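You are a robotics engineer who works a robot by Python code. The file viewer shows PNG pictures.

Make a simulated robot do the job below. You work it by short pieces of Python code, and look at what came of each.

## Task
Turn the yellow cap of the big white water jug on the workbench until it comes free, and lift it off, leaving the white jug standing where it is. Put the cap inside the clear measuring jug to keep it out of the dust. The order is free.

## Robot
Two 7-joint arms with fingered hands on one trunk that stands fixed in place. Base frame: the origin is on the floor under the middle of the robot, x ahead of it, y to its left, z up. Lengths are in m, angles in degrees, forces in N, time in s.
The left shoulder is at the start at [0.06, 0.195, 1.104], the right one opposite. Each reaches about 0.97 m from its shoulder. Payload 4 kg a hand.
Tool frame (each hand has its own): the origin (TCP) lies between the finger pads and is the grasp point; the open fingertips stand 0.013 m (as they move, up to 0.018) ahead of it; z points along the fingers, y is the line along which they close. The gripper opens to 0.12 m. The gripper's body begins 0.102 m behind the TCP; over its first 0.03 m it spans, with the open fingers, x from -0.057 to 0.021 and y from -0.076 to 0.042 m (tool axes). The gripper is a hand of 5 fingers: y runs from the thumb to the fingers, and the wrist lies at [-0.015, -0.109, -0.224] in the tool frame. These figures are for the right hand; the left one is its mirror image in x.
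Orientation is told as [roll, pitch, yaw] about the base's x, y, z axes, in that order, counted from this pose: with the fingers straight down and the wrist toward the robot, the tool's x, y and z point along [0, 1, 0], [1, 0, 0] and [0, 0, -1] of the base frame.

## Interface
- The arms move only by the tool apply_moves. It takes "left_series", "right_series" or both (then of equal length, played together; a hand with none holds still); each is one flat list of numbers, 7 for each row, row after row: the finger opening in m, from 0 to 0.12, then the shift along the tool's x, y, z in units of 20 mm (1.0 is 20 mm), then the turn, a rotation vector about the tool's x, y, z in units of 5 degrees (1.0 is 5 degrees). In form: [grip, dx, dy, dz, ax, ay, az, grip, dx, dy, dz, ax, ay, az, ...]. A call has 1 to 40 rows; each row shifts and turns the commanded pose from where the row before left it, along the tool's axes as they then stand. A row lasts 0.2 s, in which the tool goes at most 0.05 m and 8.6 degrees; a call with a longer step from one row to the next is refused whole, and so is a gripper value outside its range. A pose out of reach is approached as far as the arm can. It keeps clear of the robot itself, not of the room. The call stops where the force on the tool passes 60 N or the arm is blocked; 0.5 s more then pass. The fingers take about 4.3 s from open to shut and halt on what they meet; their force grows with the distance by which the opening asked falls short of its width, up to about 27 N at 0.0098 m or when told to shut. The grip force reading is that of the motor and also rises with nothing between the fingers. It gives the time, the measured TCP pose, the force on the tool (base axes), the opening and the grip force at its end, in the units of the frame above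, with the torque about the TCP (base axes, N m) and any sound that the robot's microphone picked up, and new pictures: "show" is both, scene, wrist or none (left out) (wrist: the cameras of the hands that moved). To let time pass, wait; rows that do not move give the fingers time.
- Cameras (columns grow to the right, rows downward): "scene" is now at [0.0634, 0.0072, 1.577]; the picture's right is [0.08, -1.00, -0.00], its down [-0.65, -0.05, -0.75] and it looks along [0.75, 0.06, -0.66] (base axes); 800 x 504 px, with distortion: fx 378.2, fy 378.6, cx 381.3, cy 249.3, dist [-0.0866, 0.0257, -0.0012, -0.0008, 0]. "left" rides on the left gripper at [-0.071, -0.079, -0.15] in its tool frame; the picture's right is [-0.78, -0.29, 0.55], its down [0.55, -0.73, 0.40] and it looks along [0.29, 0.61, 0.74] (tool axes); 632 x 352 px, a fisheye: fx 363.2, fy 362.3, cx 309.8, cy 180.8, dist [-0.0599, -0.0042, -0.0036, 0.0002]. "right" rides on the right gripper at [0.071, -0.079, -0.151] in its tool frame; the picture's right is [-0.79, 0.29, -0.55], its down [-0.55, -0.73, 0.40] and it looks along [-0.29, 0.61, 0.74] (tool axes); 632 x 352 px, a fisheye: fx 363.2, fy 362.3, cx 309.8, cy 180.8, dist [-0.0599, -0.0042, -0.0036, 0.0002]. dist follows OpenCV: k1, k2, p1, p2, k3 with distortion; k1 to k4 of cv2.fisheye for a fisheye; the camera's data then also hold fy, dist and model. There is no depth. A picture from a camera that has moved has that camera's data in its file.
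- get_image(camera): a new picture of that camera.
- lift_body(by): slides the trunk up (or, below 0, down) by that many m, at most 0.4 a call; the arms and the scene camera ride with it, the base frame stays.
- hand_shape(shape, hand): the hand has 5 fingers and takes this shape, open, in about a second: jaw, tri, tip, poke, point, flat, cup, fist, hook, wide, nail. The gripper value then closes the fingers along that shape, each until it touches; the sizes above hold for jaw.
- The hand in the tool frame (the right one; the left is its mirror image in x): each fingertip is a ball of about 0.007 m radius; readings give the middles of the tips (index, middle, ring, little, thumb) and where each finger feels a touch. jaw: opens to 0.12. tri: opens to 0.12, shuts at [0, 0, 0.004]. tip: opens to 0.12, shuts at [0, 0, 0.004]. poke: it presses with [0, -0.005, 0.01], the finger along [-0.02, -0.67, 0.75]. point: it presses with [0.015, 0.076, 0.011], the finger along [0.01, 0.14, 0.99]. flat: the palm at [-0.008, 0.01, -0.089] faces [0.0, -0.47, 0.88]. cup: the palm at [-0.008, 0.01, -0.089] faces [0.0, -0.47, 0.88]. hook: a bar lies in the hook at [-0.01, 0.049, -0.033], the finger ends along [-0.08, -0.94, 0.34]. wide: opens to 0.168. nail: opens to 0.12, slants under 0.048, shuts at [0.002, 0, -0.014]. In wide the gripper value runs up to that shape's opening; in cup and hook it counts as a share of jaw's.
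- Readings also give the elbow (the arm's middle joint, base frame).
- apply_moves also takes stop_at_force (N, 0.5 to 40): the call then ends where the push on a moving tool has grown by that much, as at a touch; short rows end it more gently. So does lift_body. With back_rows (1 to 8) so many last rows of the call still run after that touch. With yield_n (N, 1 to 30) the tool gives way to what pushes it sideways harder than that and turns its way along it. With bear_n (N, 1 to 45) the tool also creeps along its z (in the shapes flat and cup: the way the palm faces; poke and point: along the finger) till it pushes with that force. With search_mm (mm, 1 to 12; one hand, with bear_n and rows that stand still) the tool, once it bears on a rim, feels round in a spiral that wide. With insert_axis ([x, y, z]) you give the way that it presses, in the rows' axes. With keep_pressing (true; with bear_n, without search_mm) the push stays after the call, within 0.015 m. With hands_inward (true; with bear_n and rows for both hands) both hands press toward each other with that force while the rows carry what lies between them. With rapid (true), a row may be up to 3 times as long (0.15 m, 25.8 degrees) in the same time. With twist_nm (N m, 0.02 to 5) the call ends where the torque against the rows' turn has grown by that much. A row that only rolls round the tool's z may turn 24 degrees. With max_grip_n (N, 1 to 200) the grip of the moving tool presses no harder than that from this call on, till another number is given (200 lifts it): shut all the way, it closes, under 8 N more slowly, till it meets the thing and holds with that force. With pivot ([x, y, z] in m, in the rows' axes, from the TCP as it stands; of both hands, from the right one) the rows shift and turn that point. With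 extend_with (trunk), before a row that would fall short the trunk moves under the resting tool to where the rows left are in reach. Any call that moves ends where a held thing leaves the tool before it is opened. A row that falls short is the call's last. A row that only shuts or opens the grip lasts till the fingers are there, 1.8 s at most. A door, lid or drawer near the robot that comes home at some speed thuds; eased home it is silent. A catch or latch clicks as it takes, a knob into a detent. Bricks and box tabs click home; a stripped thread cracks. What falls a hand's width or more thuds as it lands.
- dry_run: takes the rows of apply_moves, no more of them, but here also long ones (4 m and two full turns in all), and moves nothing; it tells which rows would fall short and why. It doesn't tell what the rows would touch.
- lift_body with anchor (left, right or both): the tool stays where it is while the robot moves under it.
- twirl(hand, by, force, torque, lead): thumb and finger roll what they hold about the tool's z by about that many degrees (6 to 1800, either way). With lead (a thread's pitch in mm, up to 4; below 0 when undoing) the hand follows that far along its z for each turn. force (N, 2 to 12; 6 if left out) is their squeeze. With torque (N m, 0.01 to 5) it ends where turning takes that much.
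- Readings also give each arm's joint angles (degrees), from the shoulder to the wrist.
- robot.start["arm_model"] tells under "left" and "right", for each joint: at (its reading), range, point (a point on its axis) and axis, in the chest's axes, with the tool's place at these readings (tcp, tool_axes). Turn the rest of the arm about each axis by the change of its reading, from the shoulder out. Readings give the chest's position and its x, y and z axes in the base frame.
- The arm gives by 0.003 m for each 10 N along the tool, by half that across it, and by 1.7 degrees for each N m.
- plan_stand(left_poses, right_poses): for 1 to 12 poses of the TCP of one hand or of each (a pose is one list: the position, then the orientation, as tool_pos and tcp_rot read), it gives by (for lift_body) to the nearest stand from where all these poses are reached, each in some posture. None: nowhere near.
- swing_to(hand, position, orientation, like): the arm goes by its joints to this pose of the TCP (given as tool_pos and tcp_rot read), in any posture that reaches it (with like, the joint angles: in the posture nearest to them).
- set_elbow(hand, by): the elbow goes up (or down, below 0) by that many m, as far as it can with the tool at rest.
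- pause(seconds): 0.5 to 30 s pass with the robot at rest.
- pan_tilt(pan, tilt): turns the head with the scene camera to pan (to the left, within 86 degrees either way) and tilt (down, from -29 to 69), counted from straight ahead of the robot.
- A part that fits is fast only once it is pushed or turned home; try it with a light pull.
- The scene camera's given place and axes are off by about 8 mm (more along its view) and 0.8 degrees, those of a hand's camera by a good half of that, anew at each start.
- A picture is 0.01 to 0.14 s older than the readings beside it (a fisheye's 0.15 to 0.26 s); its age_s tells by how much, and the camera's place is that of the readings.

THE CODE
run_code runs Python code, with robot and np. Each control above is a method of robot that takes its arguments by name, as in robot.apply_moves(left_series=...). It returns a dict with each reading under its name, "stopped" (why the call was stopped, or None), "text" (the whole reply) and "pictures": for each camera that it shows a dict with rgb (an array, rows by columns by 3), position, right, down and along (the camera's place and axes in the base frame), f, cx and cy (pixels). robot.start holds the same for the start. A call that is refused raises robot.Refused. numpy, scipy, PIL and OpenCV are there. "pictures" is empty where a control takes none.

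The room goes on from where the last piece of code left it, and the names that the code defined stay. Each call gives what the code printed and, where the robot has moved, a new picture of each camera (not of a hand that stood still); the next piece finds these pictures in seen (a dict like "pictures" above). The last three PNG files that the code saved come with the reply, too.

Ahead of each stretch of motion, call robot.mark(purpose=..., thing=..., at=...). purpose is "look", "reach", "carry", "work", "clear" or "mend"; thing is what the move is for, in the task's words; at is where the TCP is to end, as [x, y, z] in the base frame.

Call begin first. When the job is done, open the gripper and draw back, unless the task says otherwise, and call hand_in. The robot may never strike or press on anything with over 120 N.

Request:
begin()

```text
The code runs in /workdir/runs/start0.
clock: 0.0
left_tool_pos: [0.5488, 0.1982, 1.3043]
left_tcp_rot: [-0.1, 0.1, 0.1]
left_force: [0.5, -0.2, 0.1]
left_torque: [0.0, 0.01, -0.01]
left_finger_gap: 0.1198
left_gripper_force: 0.1
left_shape: jaw
left_fingertips: [[-0.0058, 0.0676, 0.0051], [0.0114, 0.0677, 0.0052], [0.0279, 0.0679, -0.0004], [0.0425, 0.0689, -0.0174], [-0.0004, -0.0665, 0.0024]]
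left_joint angles: [-17.8, 0.3, 8.4, 93.3, -35.3, 62.2, 29.5]
left_elbow: [0.0937, 0.2987, 1.442]
right_tool_pos: [0.4357, -0.2236, 1.34]
right_tcp_rot: [0.0, 0.1, 0.0]
right_force: [0.6, -0.3, -0.2]
right_torque: [-0.05, 0.0, 0.02]
right_finger_gap: 0.1196
right_gripper_force: 0.0
right_shape: jaw
right_fingertips: [[0.0071, 0.067, 0.0049], [-0.0112, 0.067, 0.0049], [-0.0287, 0.0676, -0.0003], [-0.0427, 0.0686, -0.0187], [0.0007, -0.0668, 0.0014]]
right_joint angles: [-16.3, -16.0, 13.3, 101.4, -30.8, 70.5, 27.5]
right_elbow: [-0.0041, -0.3246, 1.4262]
trunk travel left (down, up): [-0.526, 0.064]
chest position: [0.0013, 0.0001, 1.1036]
chest axes: [[1.0, 0.0, -0.0009], [0.0, 1.0, 0.0001], [0.0009, -0.0001, 1.0]]
head pan, tilt: [4.6, 41.0]
at 0 s; pictures: scene, right, left
```

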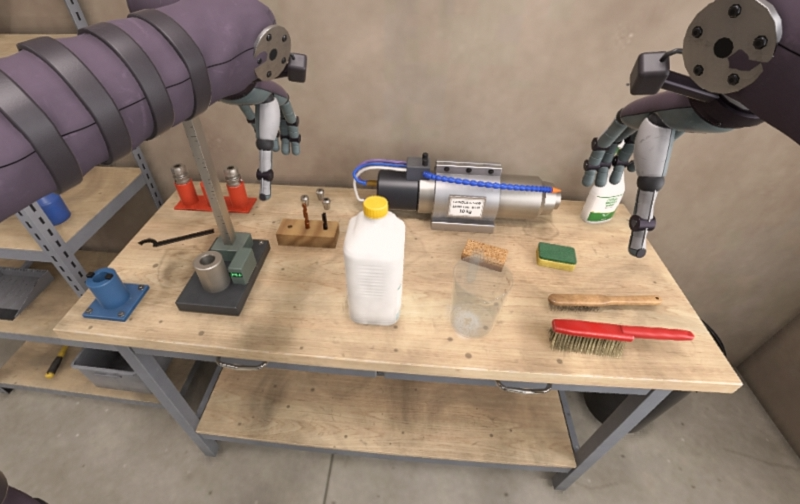

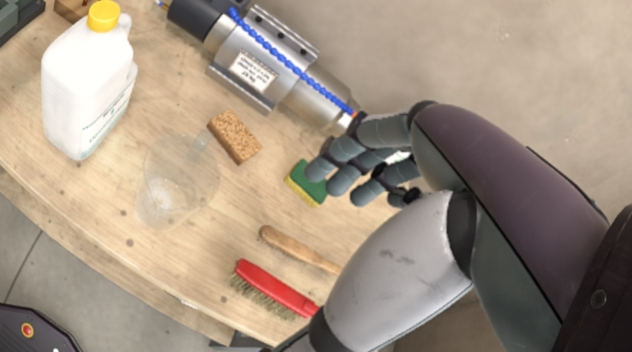

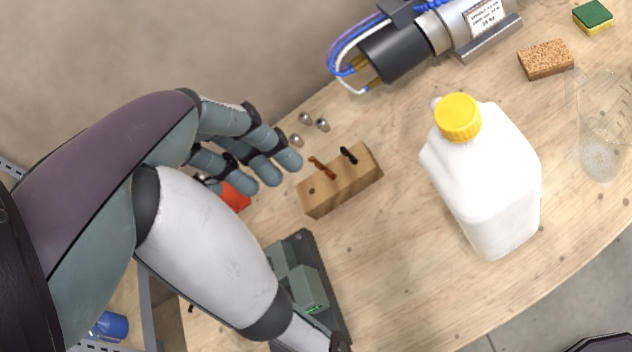

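```python
import numpy as np, cv2, pprint
from PIL import Image
S=robot.start
print(S.keys())
for k,p in S['pictures'].items():
    print(k,{a:(b if a!='rgb' else b.shape) for a,b in p.items()})
pprint.pprint(S['arm_model'])
P0=S['pictures']
def crop(p,x0,y0,x1,y1,s,name,grid=True):
    im=p['rgb'][y0:y1,x0:x1]
    im=cv2.resize(im,None,fx=s,fy=s,interpolation=cv2.INTER_CUBIC).copy()
    if grid:
        st=10 if s>=6 else 20
        for x in range((x0//st+1)*st,x1,st):
            X=int((x-x0+0.5)*s); cv2.line(im,(X,0),(X,8),(255,0,0),1); cv2.putText(im,str(x),(X-12,20),0,0.38,(255,0,0),1)
        for y in range((y0//st+1)*st,y1,st):
            Y=int((y-y0+0.5)*s); cv2.line(im,(0,Y),(8,Y),(255,0,0),1); cv2.putText(im,str(y),(10,Y+4),0,0.38,(255,0,0),1)
    Image.fromarray(im).save(name)
crop(P0['scene'],325,180,535,350,6,'a.png')
crop(P0['right'],20,0,240,240,5,'b.png')
crop(P0['left'],400,55,632,275,5,'c.png')
```

```text
dict_keys(['stopped', 'text', 'clock', 'left_tool_pos', 'left_tcp_rot', 'left_force', 'left_torque', 'left_finger_gap', 'left_gripper_force', 'left_shape', 'left_fingertips', 'left_joint angles', 'left_elbow', 'right_tool_pos', 'right_tcp_rot', 'right_force', 'right_torque', 'right_finger_gap', 'right_gripper_force', 'right_shape', 'right_fingertips', 'right_joint angles', 'right_elbow', 'trunk travel left (down, up)', 'chest position', 'chest axes', 'head pan, tilt', 'pictures', 'arm_model'])
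scene {'position': array([0.0634, 0.0072, 1.577 ]), 'right': array([ 8.000e-02, -9.968e-01, -2.000e-04]), 'down': array([-0.6547, -0.0524, -0.7541]), 'along': array([ 0.7516,  0.0604, -0.6568]), 'f': 378.2, 'cx': 381.3, 'cy': 249.3, 'fy': 378.6, 'dist': array([-0.0866,  0.0257, -0.0012, -0.0008,  0.    ]), 'model': 'radial', 'age_s': 0.028, 'rgb': (504, 800, 3)}
right {'position': array([ 0.3565, -0.1543,  1.4926]), 'right': array([ 0.2922, -0.7848,  0.5465]), 'down': array([-0.7354, -0.5498, -0.3964]), 'along': array([ 0.6115, -0.2861, -0.7377]), 'f': 363.2, 'cx': 309.8, 'cy': 180.8, 'fy': 362.3, 'dist': array([-0.0599, -0.0042, -0.0036,  0.0002]), 'model': 'fisheye', 'age_s': 0.201, 'rgb': (352, 632, 3)}
left {'position': array([0.471 , 0.127 , 1.4548]), 'right': array([-0.2911, -0.7841, -0.5482]), 'down': array([-0.7354,  0.5499, -0.396 ]), 'along': array([ 0.612 ,  0.2878, -0.7367]), 'f': 363.2, 'cx': 309.8, 'cy': 180.8, 'fy': 362.3, 'dist': array([-0.0599, -0.0042, -0.0036,  0.0002]), 'model': 'fisheye', 'age_s': 0.202, 'rgb': (352, 632, 3)}
{'left': {'at': [-17.8, 0.31, 8.43, 93.33, -35.33, 62.24, 29.5],
          'axis': [[-0.0008, 0.343, 0.9394],
                   [0.306, 0.8944, -0.3263],
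                   [-0.0044, -0.3414, -0.9399],
                   [0.4422, 0.8424, -0.308],
                   [-0.8952, 0.4361, -0.0924],
                   [0.3934, 0.8703, 0.2963],
                   [-0.6025, 0.0006, 0.7981]],
          'point': [[0.0592, 0.1377, -0.1558],
                    [0.059, 0.1947, 0.0003],
                    [0.0595, 0.2308, 0.0997],
                    [0.0943, 0.2993, 0.337],
                    [0.1978, 0.2619, 0.3831],
                    [0.4386, 0.2135, 0.4246],
                    [0.4808, 0.2134, 0.3687]],
          'range': [[-129.0, 129.0],
                    [-84.0, 118.0],
                    [-147.0, 147.0],
                    [2.0, 147.0],
                    [-164.0, 164.0],
                    [-115.0, 115.0],
                    [-172.0, 172.0]],
          'slides': [False, False, False, False, False, False, False],
          'tcp': [0.5474, 0.1983, 0.201],
          'tool_axes': [[0.0004, 1.0, -0.0004],
                        [1.0, -0.0004, 0.0009],
                        [0.0009, -0.0004, -1.0]]},
 'right': {'at': [-16.28, -16.03, 13.34, 101.41, -30.82, 70.5, 27.45],
           'axis': [[0.0008, 0.3428, -0.9394],
                    [-0.2807, 0.9017, 0.3288],
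                    [-0.2659, -0.4022, 0.8761],
                    [-0.4858, 0.8408, 0.2386],
                    [0.8688, 0.4346, 0.2373],
                    [-0.3682, 0.8874, -0.2775],
                    [0.6022, 0.0002, -0.7983]],
           'point': [[0.0592, -0.1376, -0.1558],
                     [0.059, -0.1945, 0.0004],
                     [0.0309, -0.2371, 0.0929],
                     [-0.0033, -0.3226, 0.3248],
                     [0.0915, -0.2856, 0.3871],
                     [0.3243, -0.2386, 0.4622],
                     [0.3665, -0.2386, 0.4063]],
           'range': [[-129.0, 129.0],
                     [-84.0, 118.0],
                     [-147.0, 147.0],
                     [2.0, 147.0],
                     [-164.0, 164.0],
                     [-115.0, 115.0],
                     [-172.0, 172.0]],
           'slides': [False, False, False, False, False, False, False],
           'tcp': [0.433, -0.2235, 0.2386],
           'tool_axes': [[-0.0002, 1.0, 0.0002],
                         [1.0, 0.0002, 0.0005],
                         [0.0005, 0.0002, -1.0]]}}
at 0 s; pictures: a.png, b.png, c.png
```

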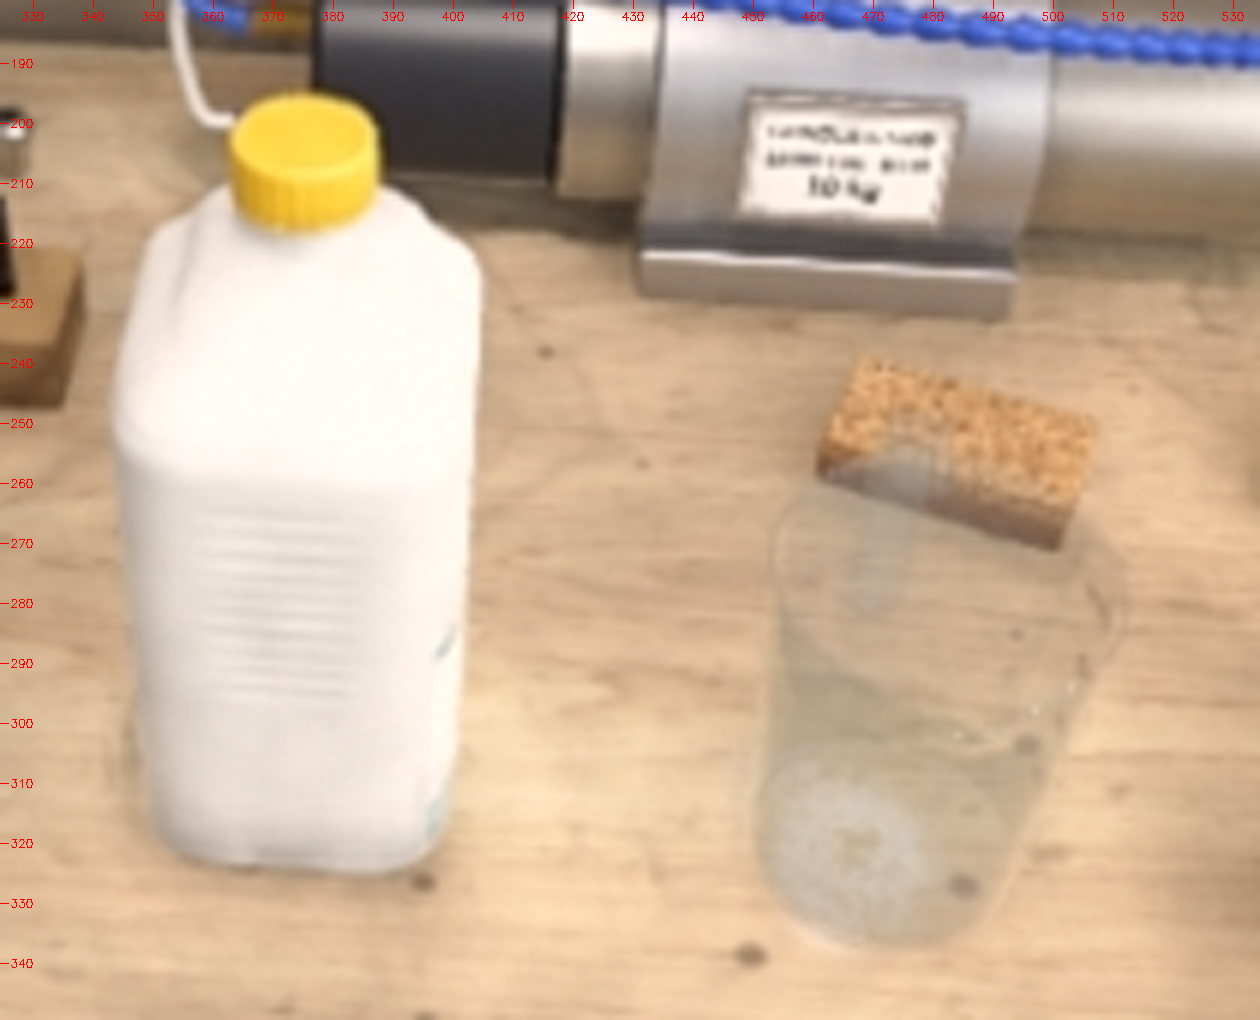

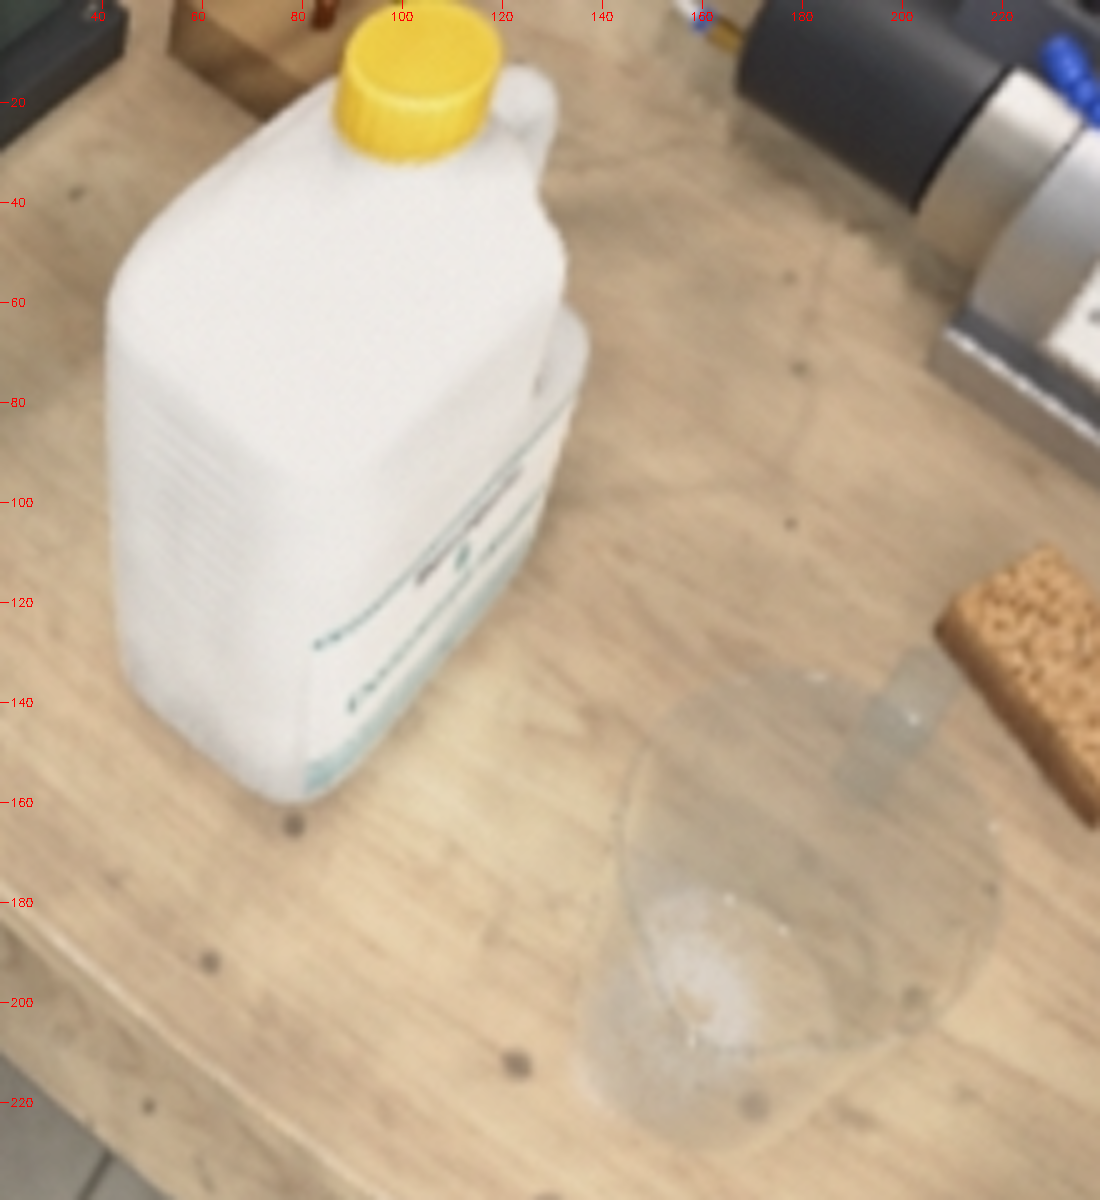

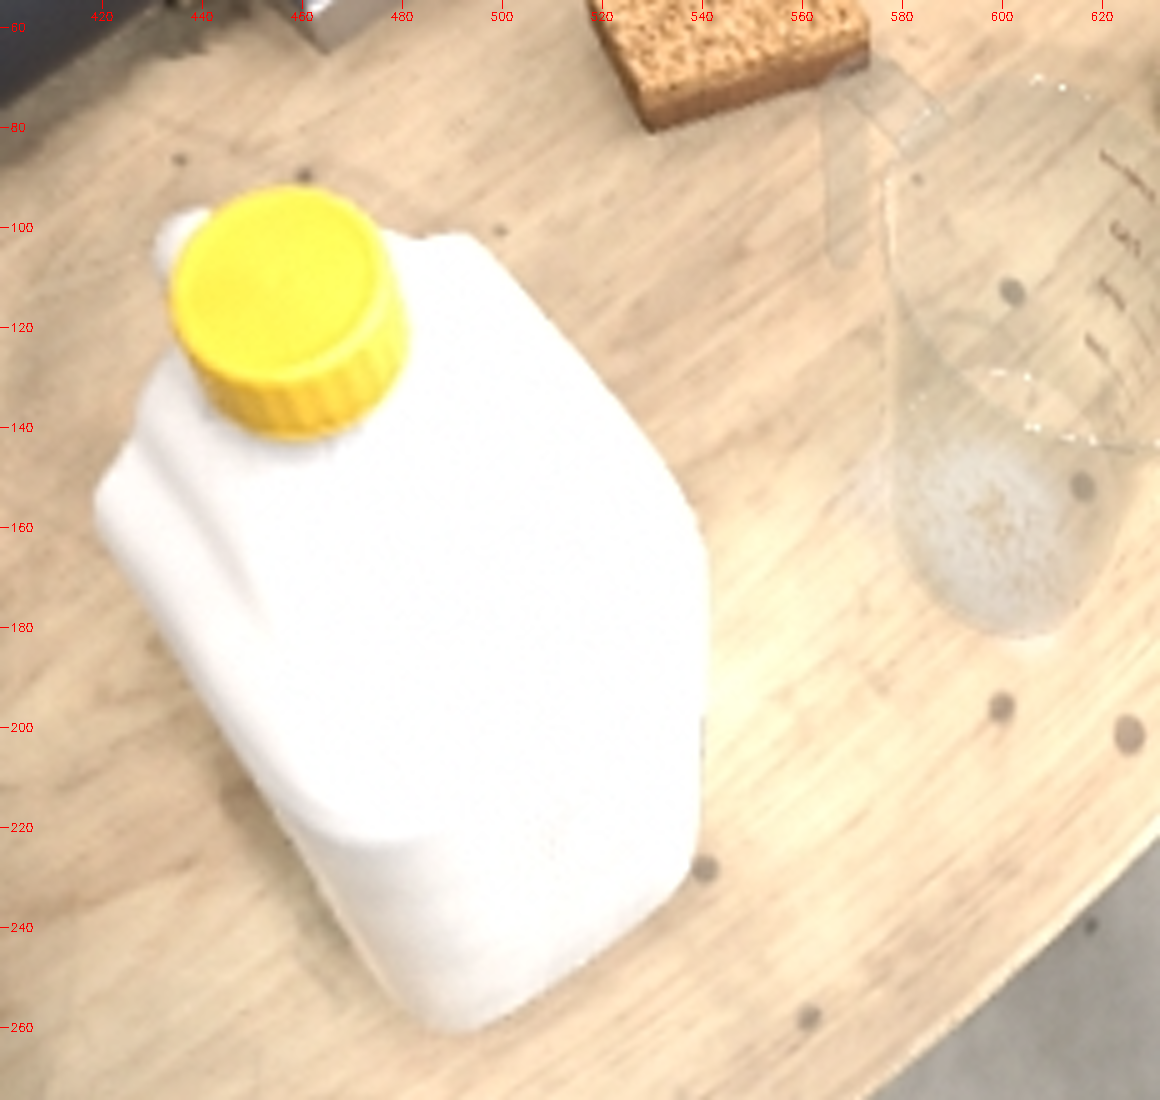

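```python
from scipy.spatial.transform import Rotation as Rot
from scipy.optimize import least_squares
def Kof(p): return np.array([[p['f'],0,p['cx']],[0,p['fy'],p['cy']],[0,0,1.]])
def Rof(p):
    M=np.array([p['right'],p['down'],p['along']],float).T
    u,_,v=np.linalg.svd(M); return u@v
def ray(p,uv):
    a=np.array(uv,float).reshape(1,1,2)
    if p['model']=='fisheye': n=cv2.fisheye.undistortPoints(a,Kof(p),np.array(p['dist'],float))
    else: n=cv2.undistortPointsIter(a,Kof(p),np.array(p['dist'],float),None,None,(3,100,1e-9))
    d=Rof(p)@np.array([n[0,0,0],n[0,0,1],1]); return d/np.linalg.norm(d)
def proj(p,X):
    X=np.atleast_2d(X).astype(float); c=(X-p['position'])@Rof(p)
    k=p['dist']
    if p['model']=='fisheye':
        r=np.hypot(c[:,0],c[:,1]); th=np.arctan2(r,c[:,2]); td=th*(1+k[0]*th**2+k[1]*th**4+k[2]*th**6+k[3]*th**8)
        x=c[:,0]/r*td; y=c[:,1]/r*td
    else:
        a=c[:,0]/c[:,2]; b=c[:,1]/c[:,2]; r2=a*a+b*b; g=1+k[0]*r2+k[1]*r2**2+k[4]*r2**3
        x=a*g+2*k[2]*a*b+k[3]*(r2+2*a*a); y=b*g+k[2]*(r2+2*b*b)+2*k[3]*a*b
    return np.c_[x*p['f']+p['cx'],y*p['fy']+p['cy']]
def tri(obs):
    A=np.zeros((3,3));b=np.zeros(3)
    for p,uv in obs:
        d=ray(p,uv);M=np.eye(3)-np.outer(d,d);A+=M;b+=M@p['position']
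    X=np.linalg.solve(A,b)
    return X,[np.round(proj(p,X)[0]-uv,1) for p,uv in obs]
def onz(p,uv,z):
    d=ray(p,uv); return p['position']+d*(z-p['position'][2])/d[2]
np.set_printoptions(precision=4,suppress=True,linewidth=160)
pts={'k1':[(395,326.3),(78.2,164.5),(540.5,228.3)],
'k2':[(449.5,338.7),(122.7,212.5),(599.8,196)],
'k3':[(485,327),(170.3,220.8),(616,152)],
'k4':[(495.7,303.6),(202.5,200),(602,113)],
'k5':[(415.3,238.1),(179.3,73.2),(460.5,89.5)],
'k6':[(431.5,256.7),(177.6,104.2),(499.7,100.7)],
'cap':[(375.2,202.5),(104,9.5),(455.5,110.5)],
'cork':[(460.7,258.7),(206.5,126),(529.7,81)]}
cams=['scene','right','left']
for k,v in pts.items():
    print(k,*tri([(P0[c],uv) for c,uv in zip(cams,v)]))
Image.fromarray(cv2.resize(P0['scene']['rgb'],None,fx=2,fy=2,interpolation=cv2.INTER_CUBIC)).save('a.png')
crop(P0['right'],0,0,632,352,2.5,'b.png',False)
crop(P0['left'],0,0,632,352,2.5,'c.png',False)
```

```text
k1 [0.5868 0.0231 0.8961] [array([-2. , -0.9]), array([ 4. , -1.1]), array([2. , 4.3])]
k2 [ 0.5649 -0.0971  0.8926] [array([-2.3, -1. ]), array([ 4.3, -0.6]), array([1.7, 4.1])]
k3 [ 0.6026 -0.178   0.8923] [array([-2.7, -0.9]), array([ 4.4, -0.3]), array([1.7, 3.6])]
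k4 [ 0.6744 -0.2109  0.8922] [array([-3.1, -0.9]), array([ 4.7, -0.2]), array([2.1, 3.5])]
k5 [ 0.8884 -0.0148  0.9062] [array([-2.6, -0.6]), array([ 3.5, -1. ]), array([3.1, 2.7])]
k6 [ 0.819  -0.0591  0.9021] [array([-2.7, -0.8]), array([ 3.8, -0.7]), array([2.9, 3. ])]
cap [0.6687 0.072  1.1689] [array([-2.3, -1.1]), array([ 3.9, -1.3]), array([4.5, 4.6])]
cork [ 0.8154 -0.1364  0.9023] [array([-2.8, -0.4]), array([ 3.9, -0.7]), array([2.6, 2.5])]
at 0 s; pictures: a.png, b.png, c.png
```

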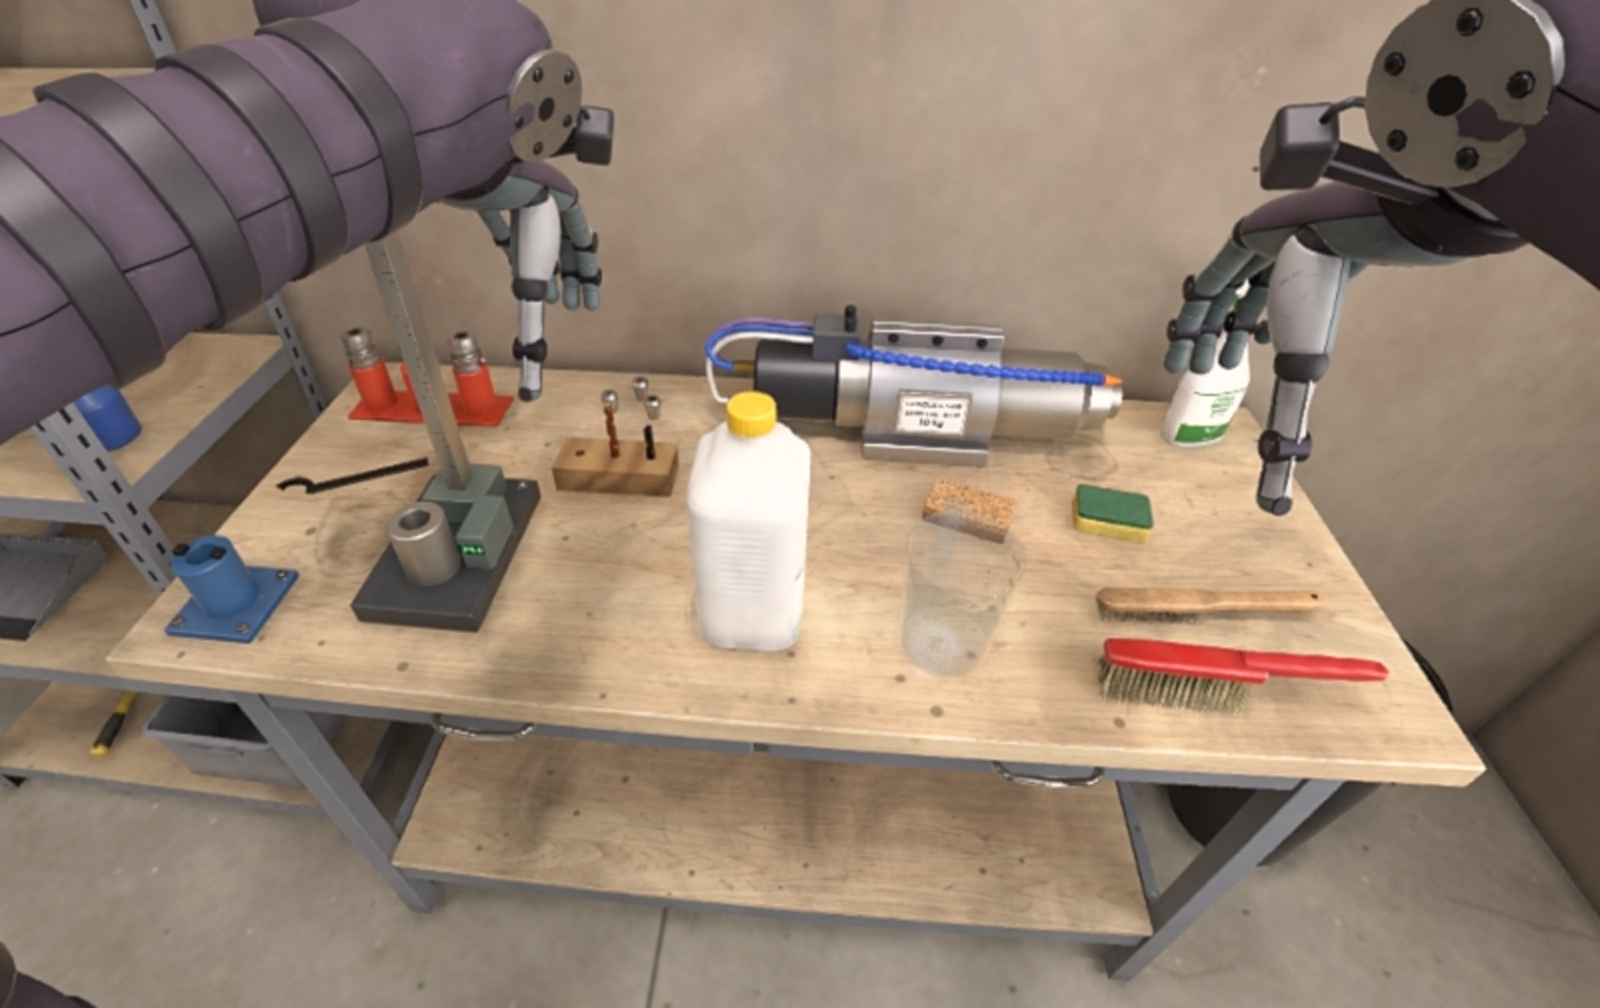

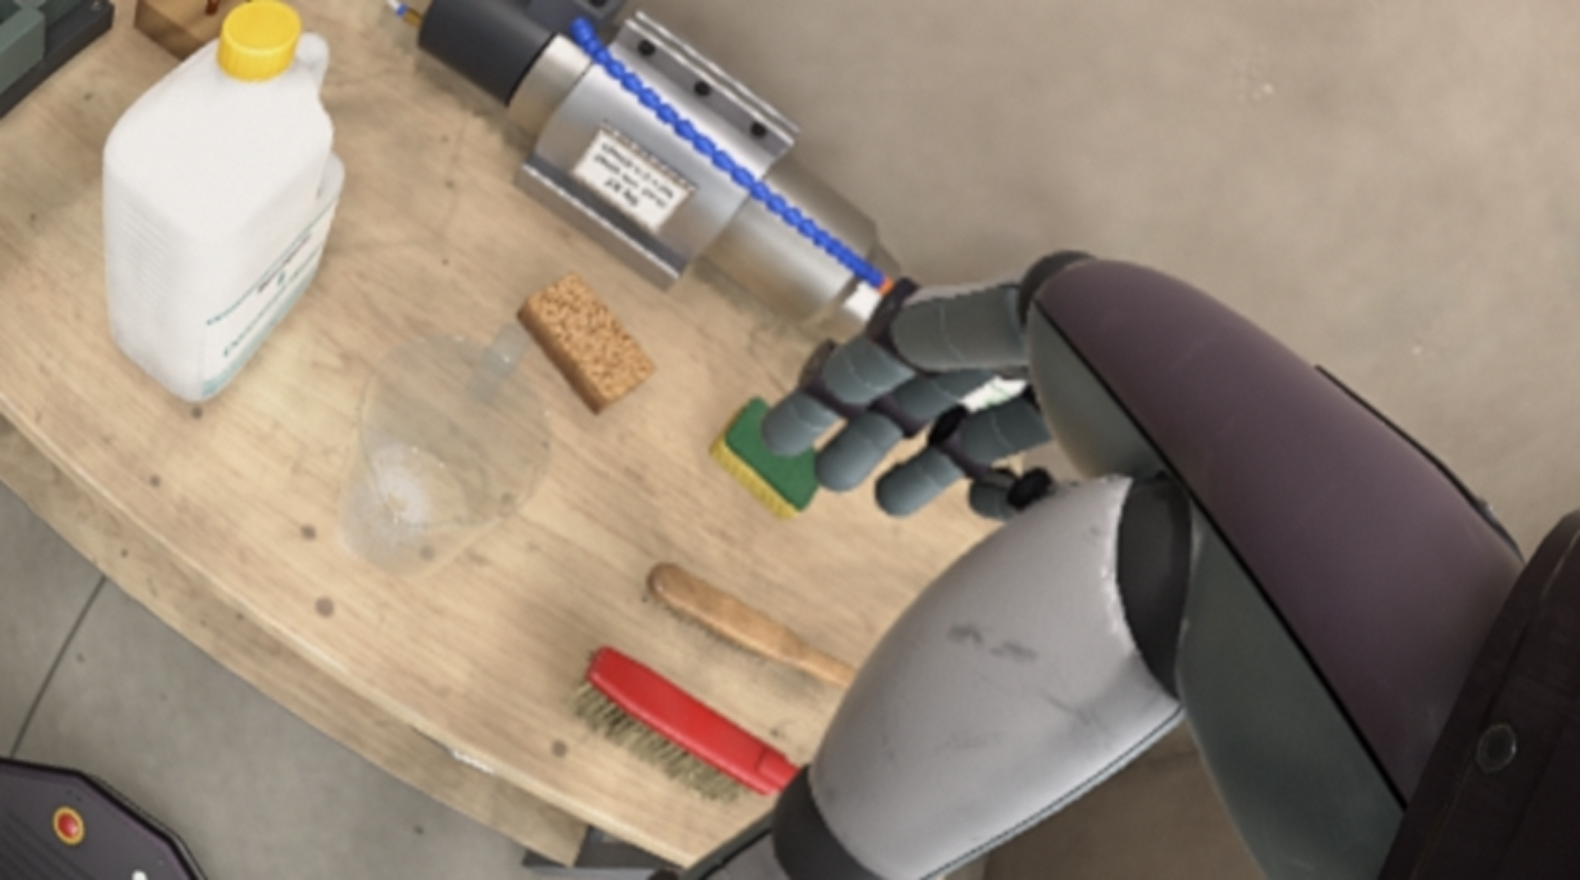

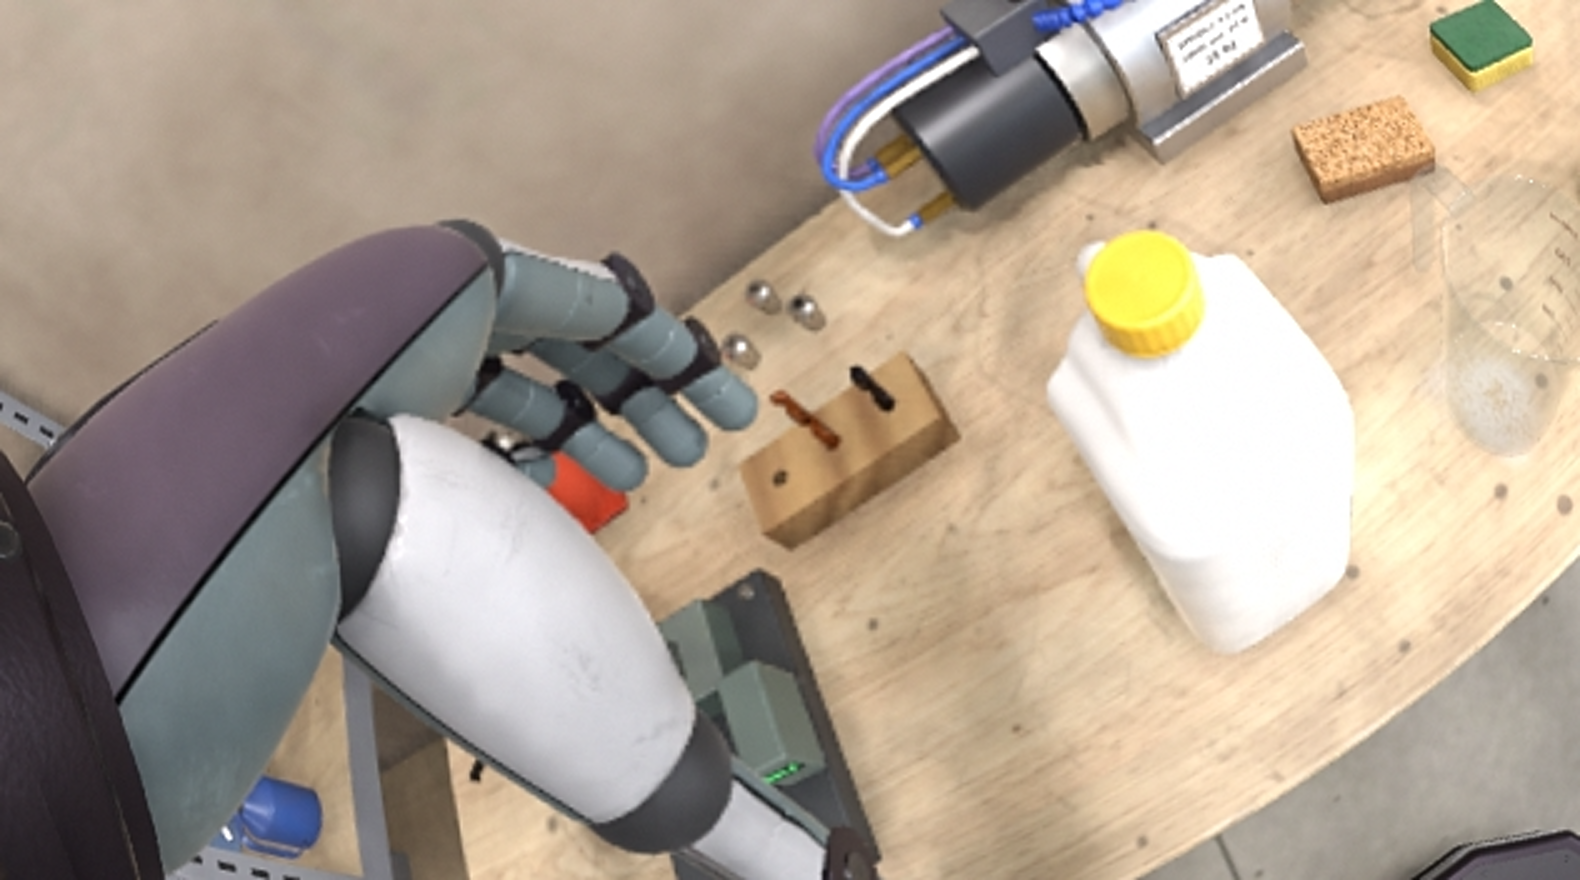

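```python
R0=np.array([[0,1,0],[1,0,0],[0,0,-1.]]).T
def Rtool(rpy): return Rot.from_euler('xyz',rpy,degrees=True).as_matrix()@R0
def rpy_of(R): return Rot.from_matrix(R@R0.T).as_euler('xyz',degrees=True)
def pose(r,h): return np.array(r[h+'_tool_pos'],float),Rtool(r[h+'_tcp_rot'])
def tips(r,h):
    p,R=pose(r,h); return p+np.array(r[h+'_fingertips'])@R.T
def crop2(p,x0,y0,x1,y1,s,marks=[],lines=[]):
    im=p['rgb'][y0:y1,x0:x1]
    im=cv2.resize(im,None,fx=s,fy=s,interpolation=cv2.INTER_CUBIC).copy()
    st=10 if s>=5 else 20
    for x in range((x0//st+1)*st,x1,st):
        X=int((x-x0+0.5)*s); cv2.line(im,(X,0),(X,8),(255,0,0),1); cv2.putText(im,str(x),(X-12,20),0,0.38,(255,0,0),1)
    for y in range((y0//st+1)*st,y1,st):
        Y=int((y-y0+0.5)*s); cv2.line(im,(0,Y),(8,Y),(255,0,0),1); cv2.putText(im,str(y),(10,Y+4),0,0.38,(255,0,0),1)
    for X,rad in marks:
        u=proj(p,X)[0]; c=(int((u[0]-x0+.5)*s),int((u[1]-y0+.5)*s))
        cv2.circle(im,c,max(2,int(rad/np.linalg.norm(X-p['position'])*p['f']*s)),(0,255,0),1)
    for L in lines:
        u=proj(p,L); q=((u-[x0,y0]+.5)*s).astype(np.int32)
        cv2.polylines(im,[q],False,(0,0,255),1,cv2.LINE_AA)
    return im
def save(im,n): Image.fromarray(im).save(n)
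mk=[(t,0.007) for h in('left','right') for t in tips(S,h)]
save(np.hstack([crop2(P0['scene'],240,100,320,270,6,mk),crop2(P0['scene'],570,100,670,270,6,mk)]),'a.png')
save(crop2(P0['right'],290,120,430,230,8,mk[5:]),'b.png')
save(crop2(P0['left'],185,110,325,220,8,mk[:5]),'c.png')
```

```text
at 0 s; pictures: a.png, b.png, c.png
```

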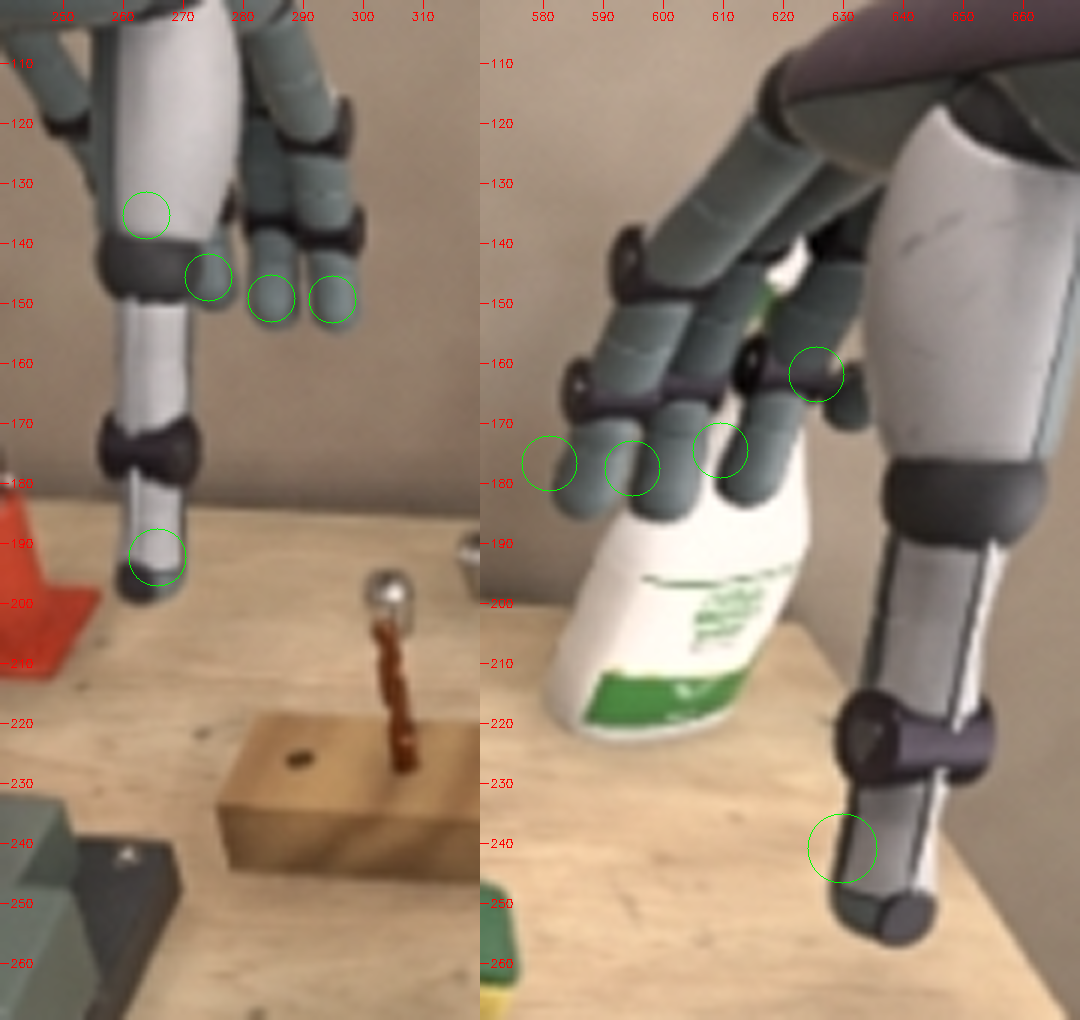

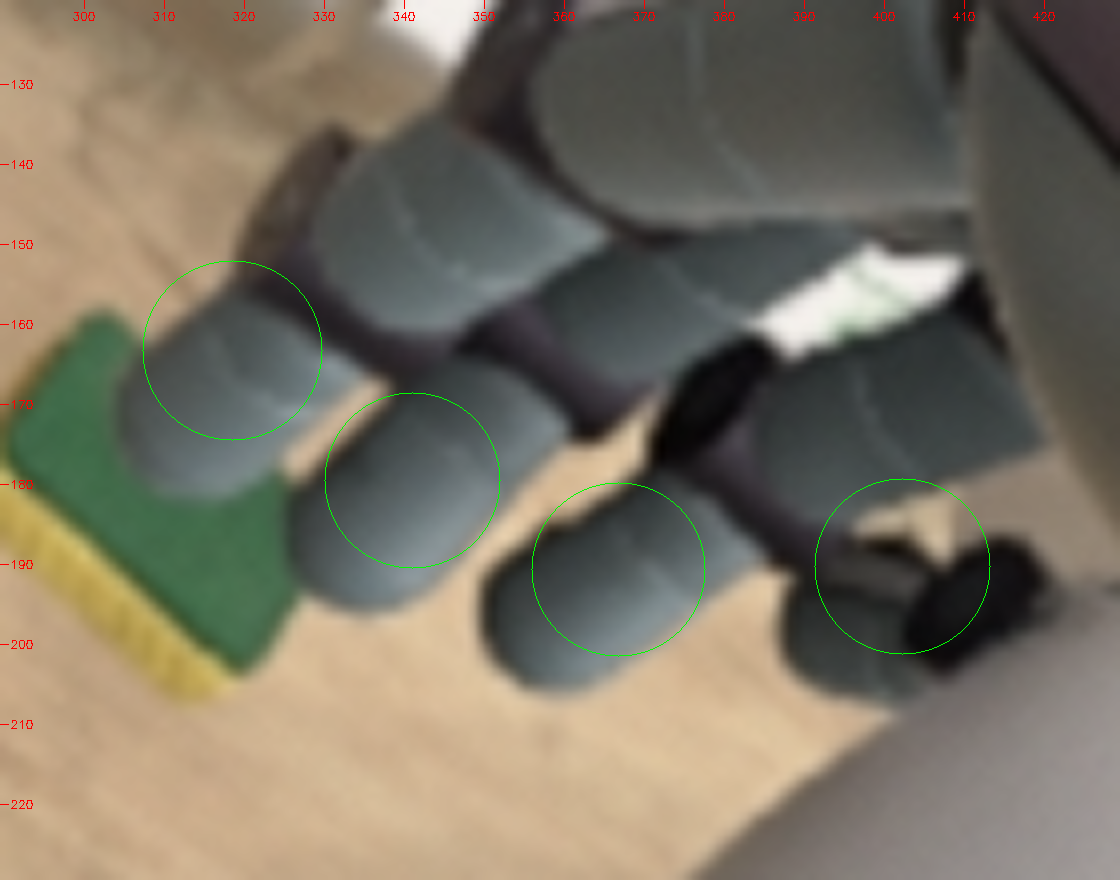

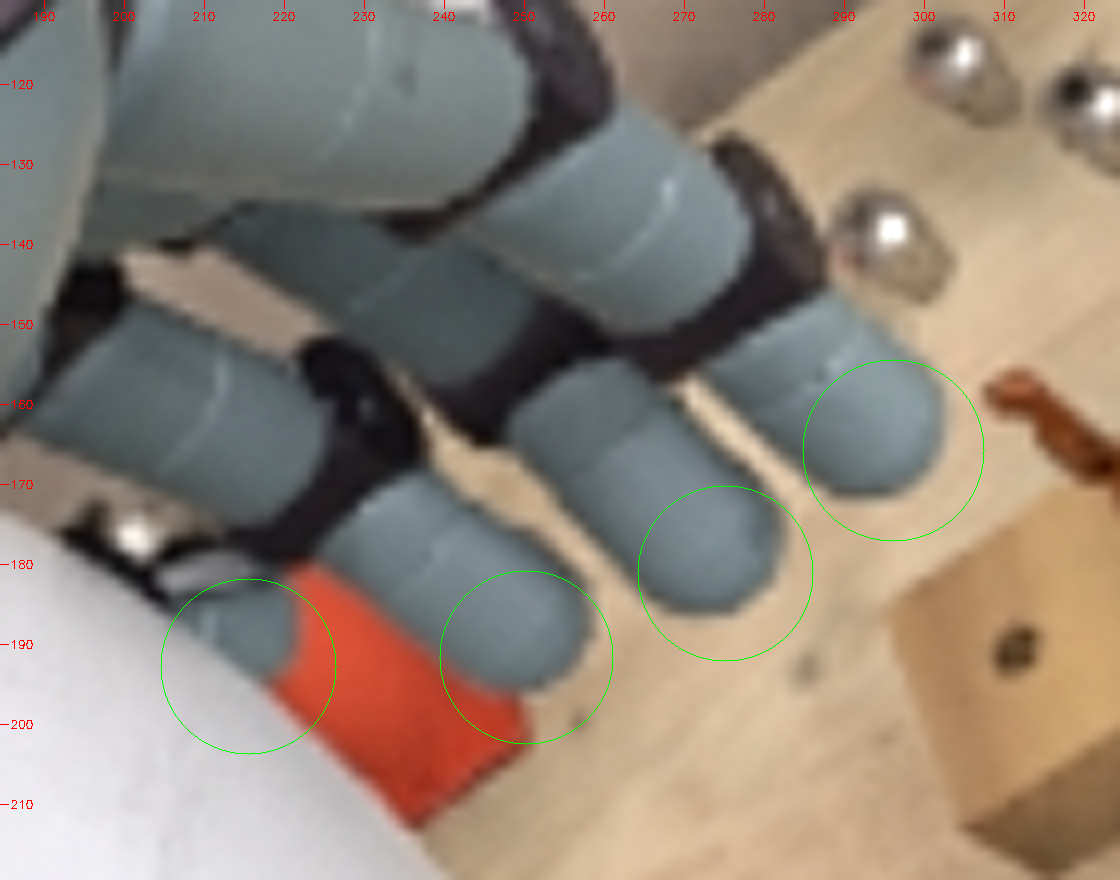

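```python
def corr(p,e):
    q=dict(p); R=Rof(p); R2=R@Rot.from_rotvec(e[3:]).as_matrix()
    q['position']=np.array(p['position'])+R@e[:3]; q['right'],q['down'],q['along']=R2.T; return q
tl,tr=tips(S,'left'),tips(S,'right')
known=[('scene',P0['scene'],tl[0],(295.3,150),1),('scene',P0['scene'],tl[1],(285,150),1),('scene',P0['scene'],tl[2],(274.8,146.8),1),('scene',P0['scene'],tl[4],(264.3,194.3),2),
('scene',P0['scene'],tr[0],(586.5,181.5),1),('scene',P0['scene'],tr[1],(600,181.5),1),('scene',P0['scene'],tr[2],(614,179),1),('scene',P0['scene'],tr[3],(631.5,167),1.5),('scene',P0['scene'],tr[4],(636,249),2.5)]
known+=[('right',P0['right'],tr[i],uv,2) for i,uv in enumerate([(314.5,172),(335.5,186),(359.5,196),(397,197)])]
known+=[('left',P0['left'],tl[i],uv,2) for i,uv in enumerate([(292.7,161.5),(272.5,176.5),(248.5,186),(212,187)])]
pts['k7']=[(468,355.3),(129.4,242.4),(625.3,201.4)]
pts['k8']=[(391.8,349.6),(61.6,192),(561.3,258.2)]
pts['spn']=[(431.3,228.7),(206,72),(465,65)]
tracks={k:[(c,P0[c],uv) for c,uv in zip(cams,v)] for k,v in pts.items()}
tracks['k9']=[('scene',P0['scene'],(559.3,361)),('right',P0['right'],(223.3,299.2))]
tracks['wall']=[('scene',P0['scene'],(631.5,34.7)),('right',P0['right'],(507,35.2))]
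tracks['hole']=[('scene',P0['scene'],(289.5,226)),('left',P0['left'],(311.5,190.4))]
tracks['screw']=[('scene',P0['scene'],(260.7,242.3)),('left',P0['left'],(298.6,236.8))]
def BA():
    names=list(tracks)
    X0=np.array([tri([(p,uv) for c,p,uv in tracks[k]])[0] for k in names])
    def f(x):
        E={c:x[6*i:6*i+6] for i,c in enumerate(cams)}; zt=x[18]; X=x[19:].reshape(-1,3); r=[]
        for c in cams:
            s=1 if c=='scene' else .55
            r+=list(E[c][:3]/(s*np.array([.005,.005,.009])))+list(E[c][3:]/(s*np.radians(.55)))
        for c,p,Xk,uv,sg in known: r+=list((proj(corr(p,E[c]),Xk)[0]-uv)/sg)
        for k,Xk in zip(names,X):
            for c,p,uv in tracks[k]: r+=list((proj(corr(p,E[c]),Xk)[0]-uv)/.5)
            if k[0]=='k': r.append((Xk[2]-zt)/.0005)
        return np.array(r)
    s=least_squares(f,np.r_[np.zeros(18),.9,X0.ravel()],loss='soft_l1',x_scale=.01)
    E={c:s.x[6*i:6*i+6] for i,c in enumerate(cams)}
    for c in cams: print(c,E[c][:3],np.degrees(E[c][3:]))
    print('table',s.x[18],'cost',s.cost)
    for k,Xk in zip(names,s.x[19:].reshape(-1,3)): print(k,Xk,[np.round(proj(corr(p,E[c]),Xk)[0]-uv,1) for c,p,uv in tracks[k]])
    print([np.round(proj(corr(p,E[c]),Xk)[0]-uv,1) for c,p,Xk,uv,sg in known])
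    return E,s.x[18]
E,ZT=BA()
C0={c:corr(P0[c],E[c]) for c in cams}
```

```text
scene [ 0.003  -0.0078  0.0079] [-0.3057 -0.4115 -0.4386]
right [-0.0001 -0.0047 -0.    ] [-0.1889  0.9716  0.0248]
left [ 0.0023  0.0032 -0.0042] [ 0.0149 -0.0326 -0.0982]
table 0.8974758642772983 cost 19.98890757686654
k1 [0.5895 0.0207 0.8975] [array([-0. ,  0.1]), array([ 0. , -0.1]), array([0., 0.])]
k2 [ 0.5667 -0.0987  0.8975] [array([-0.1, -0. ]), array([ 0.1, -0.1]), array([0.1, 0.1])]
k3 [ 0.6041 -0.179   0.8975] [array([-0.2,  0.1]), array([0.1, 0.1]), array([-0.1, -0. ])]
k4 [ 0.6756 -0.2118  0.8975] [array([-0.3, -0. ]), array([ 0.3, -0.1]), array([0.2, 0.2])]
k5 [ 0.9005 -0.0172  0.8975] [array([ 0.1, -0. ]), array([ 0.1, -0.2]), array([0. , 0.2])]
k6 [ 0.8267 -0.0619  0.8975] [array([ 0., -0.]), array([0.1, 0. ]), array([-0.1,  0.1])]
cap [0.6721 0.0709 1.168 ] [array([-0.1, -0.2]), array([0.1, 0.1]), array([0., 0.])]
cork [ 0.8207 -0.1391  0.9008] [array([0.2, 0.4]), array([-0.2, -0.2]), array([-0. , -0.2])]
k7 [ 0.528  -0.1355  0.8975] [array([-0.2, -0.1]), array([0. , 0.1]), array([ 0.1, -0. ])]
k8 [0.5287 0.0166 0.8975] [array([3.3, 0.1]), array([-0.4, -0.2]), array([-0.1, -0. ])]
spn [ 0.9455 -0.0626  0.8995] [array([ 0.2, -0.1]), array([-0.7,  0.5]), array([-0.3, -0.4])]
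k9 [ 0.5277 -0.3259  0.8975] [array([-0.3, -0.1]), array([0.2, 0.2])]
wall [ 1.1757 -0.5375  1.3848] [array([-0.2,  0. ]), array([0.2, 0.1])]
hole [0.8769 0.3338 0.9341] [array([-0., -0.]), array([ 0., -0.])]
screw [0.8064 0.3939 0.9295] [array([0.1, 0. ]), array([-0.1,  0. ])]
[array([0.1, 0.3]), array([0., 0.]), array([-0.3, -0.3]), array([0.6, 0.2]), array([-0.5, -0.5]), array([0.3, 0.4]), array([ 1.3, -0.1]), array([ 0.4, -0.7]), array([-0.3, -0.4]), array([-2. , -2.4]), array([-0.5, -0.3]), array([1.3, 0.7]), array([-0.8, -0.5]), array([ 0.4, -0.4]), array([-0. , -0.3]), array([-0.4,  0.6]), array([2. , 0.6])]
at 0 s; pictures: none, as the robot has not moved
```

```python
def circ(c,r,z,n=60):
    a=np.linspace(0,2*np.pi,n); return np.c_[c[0]+r*np.cos(a),c[1]+r*np.sin(a),np.full(n,z)]
def yellow_contour(p,guess,rad=45,s=4):
    u=proj(p,guess)[0]; im=p['rgb'].astype(np.float32)
    y=(np.minimum(im[...,0],im[...,1]*1.1)-im[...,2])
    y=cv2.resize(y,None,fx=s,fy=s,interpolation=cv2.INTER_CUBIC)
    m=(y>75).astype(np.uint8)
    cs,_=cv2.findContours(m,cv2.RETR_EXTERNAL,cv2.CHAIN_APPROX_NONE)
    cs=[c for c in cs if np.linalg.norm(c[:,0].mean(0)/s-u)<rad]
    c=max(cs,key=cv2.contourArea); return (c[:,0]+.5)/s-.5
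ang=np.linspace(0,2*np.pi,36,endpoint=False); D=np.c_[np.cos(ang),np.sin(ang)]
con={c:yellow_contour(C0[c],[.672,.071,1.16]) for c in cams}
def f(x):
    X=np.vstack([circ(x[:2],x[2]-.001,x[3]),circ(x[:2],x[2],x[3]-.001),circ(x[:2],x[2],x[4])]); r=[]
    for c in cams: r+=list((proj(C0[c],X)@D.T).max(0)-(con[c]@D.T).max(0))
    return r
s=least_squares(f,[.672,.071,.023,1.168,1.145],loss='soft_l1',f_scale=.5,x_scale=.01); print('cap',s.x,np.std(s.fun)); CAP=s.x
# measuring jug rim
rim={'scene':[(452.8,272),(457,262),(512.5,280),(508,292),(497,300),(484,302),(462,290),(505,268)],
'right':[(144,165),(150,145),(175,133.5),(218.5,165),(220,180),(210,201),(185,210),(158,203),(148,187)],
'left':[(576.5,95),(580,115),(593,132),(606,140),(618,142.5),(607,70),(590,77),(617,74)]}
def g(x):
    return [np.linalg.norm(onz(C0[c],uv,x[3])[:2]-x[:2])-x[2] for c in cams for uv in rim[c]]
s=least_squares(g,[.6,-.15,.05,1.05],loss='soft_l1',f_scale=.002); print('rim',s.x,np.round(s.fun,4)); RIM=s.x
bot={'scene':[(450,320),(455,331.5),(470,337.5),(485,335)],'right':[(135.5,208),(141,222),(160,230)],'left':[(578,158),(586,175),(603,182),(616,174)]}
s=least_squares(lambda x:[np.linalg.norm(onz(C0[c],uv,ZT)[:2]-x[:2])-x[2] for c in cams for uv in bot[c]],[.6,-.15,.04]); print('bot',s.x,np.round(s.fun,4)); BOT=s.x
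def rbox(c,a,b,r,yaw,z):
    L=[]
    for i,(sx,sy) in enumerate([(1,1),(-1,1),(-1,-1),(1,-1)]):
        for t in np.linspace(0,np.pi/2,8)+i*np.pi/2: L.append([sx*(a-r)+r*np.cos(t),sy*(b-r)+r*np.sin(t)])
    L.append(L[0]); L=np.array(L); y=np.radians(yaw)
    L=L@np.array([[np.cos(y),np.sin(y)],[-np.sin(y),np.cos(y)]])+c
    return np.c_[L,np.full(len(L),z)]
for c,l in {'scene':[(352,319),(360,323),(375,324),(390,324.5),(398,320)],'right':[(46,137),(60,150),(72,158.5),(80,160),(88,155),(105,136),(125,111)],'left':[(482,257),(492,261),(505,256),(520,246),(535,234)]}.items():
    print(c,[onz(C0[c],uv,ZT+.003)[:2] for uv in l])
L=[circ(CAP[:2],CAP[2],CAP[3]),circ(CAP[:2],CAP[2],CAP[4]),circ(RIM[:2],RIM[2],RIM[3]),circ(BOT[:2],BOT[2],ZT)]+[rbox(CAP[:2],.08,.055,.02,10,z) for z in(ZT+.004,1.0,1.08)]
save(crop2(C0['scene'],325,180,535,350,6,[],L),'a.png')
save(crop2(C0['right'],20,0,240,240,5,[],L),'b.png')
save(crop2(C0['left'],400,55,632,275,5,[],L),'c.png')
```

```text
cap [0.6727 0.071  0.0236 1.1691 1.1463] 0.3342918831209882
rim [ 0.6206 -0.15    0.0598  1.0396] [ 0.0001  0.002  -0.0006 -0.0004  0.005   0.0088  0.0006 -0.0034 -0.0022  0.0016  0.0022  0.0011  0.0002 -0.0005 -0.0011  0.0031 -0.0011 -0.0003 -0.0003
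 -0.0012 -0.0018 -0.0025  0.0022 -0.0045 -0.    ]
bot [ 0.6186 -0.1468  0.0463] [-0.0015  0.001  -0.001   0.0007 -0.0007  0.0025  0.0005  0.0001  0.0011  0.     -0.0028]
scene [array([0.5988, 0.1182]), array([0.5894, 0.0988]), array([0.5897, 0.0653]), array([0.5913, 0.032 ]), array([0.6054, 0.015 ])]
right [array([0.5901, 0.1082]), array([0.5881, 0.0671]), array([0.5899, 0.037 ]), array([0.5972, 0.0224]), array([0.6146, 0.0158]), array([0.6662, 0.0128]), array([0.7362, 0.0148])]
left [array([0.606 , 0.1256]), array([0.5912, 0.1149]), array([0.5861, 0.0932]), array([0.5854, 0.0647]), array([0.5868, 0.034 ])]
at 0 s; pictures: a.png, b.png, c.png
```

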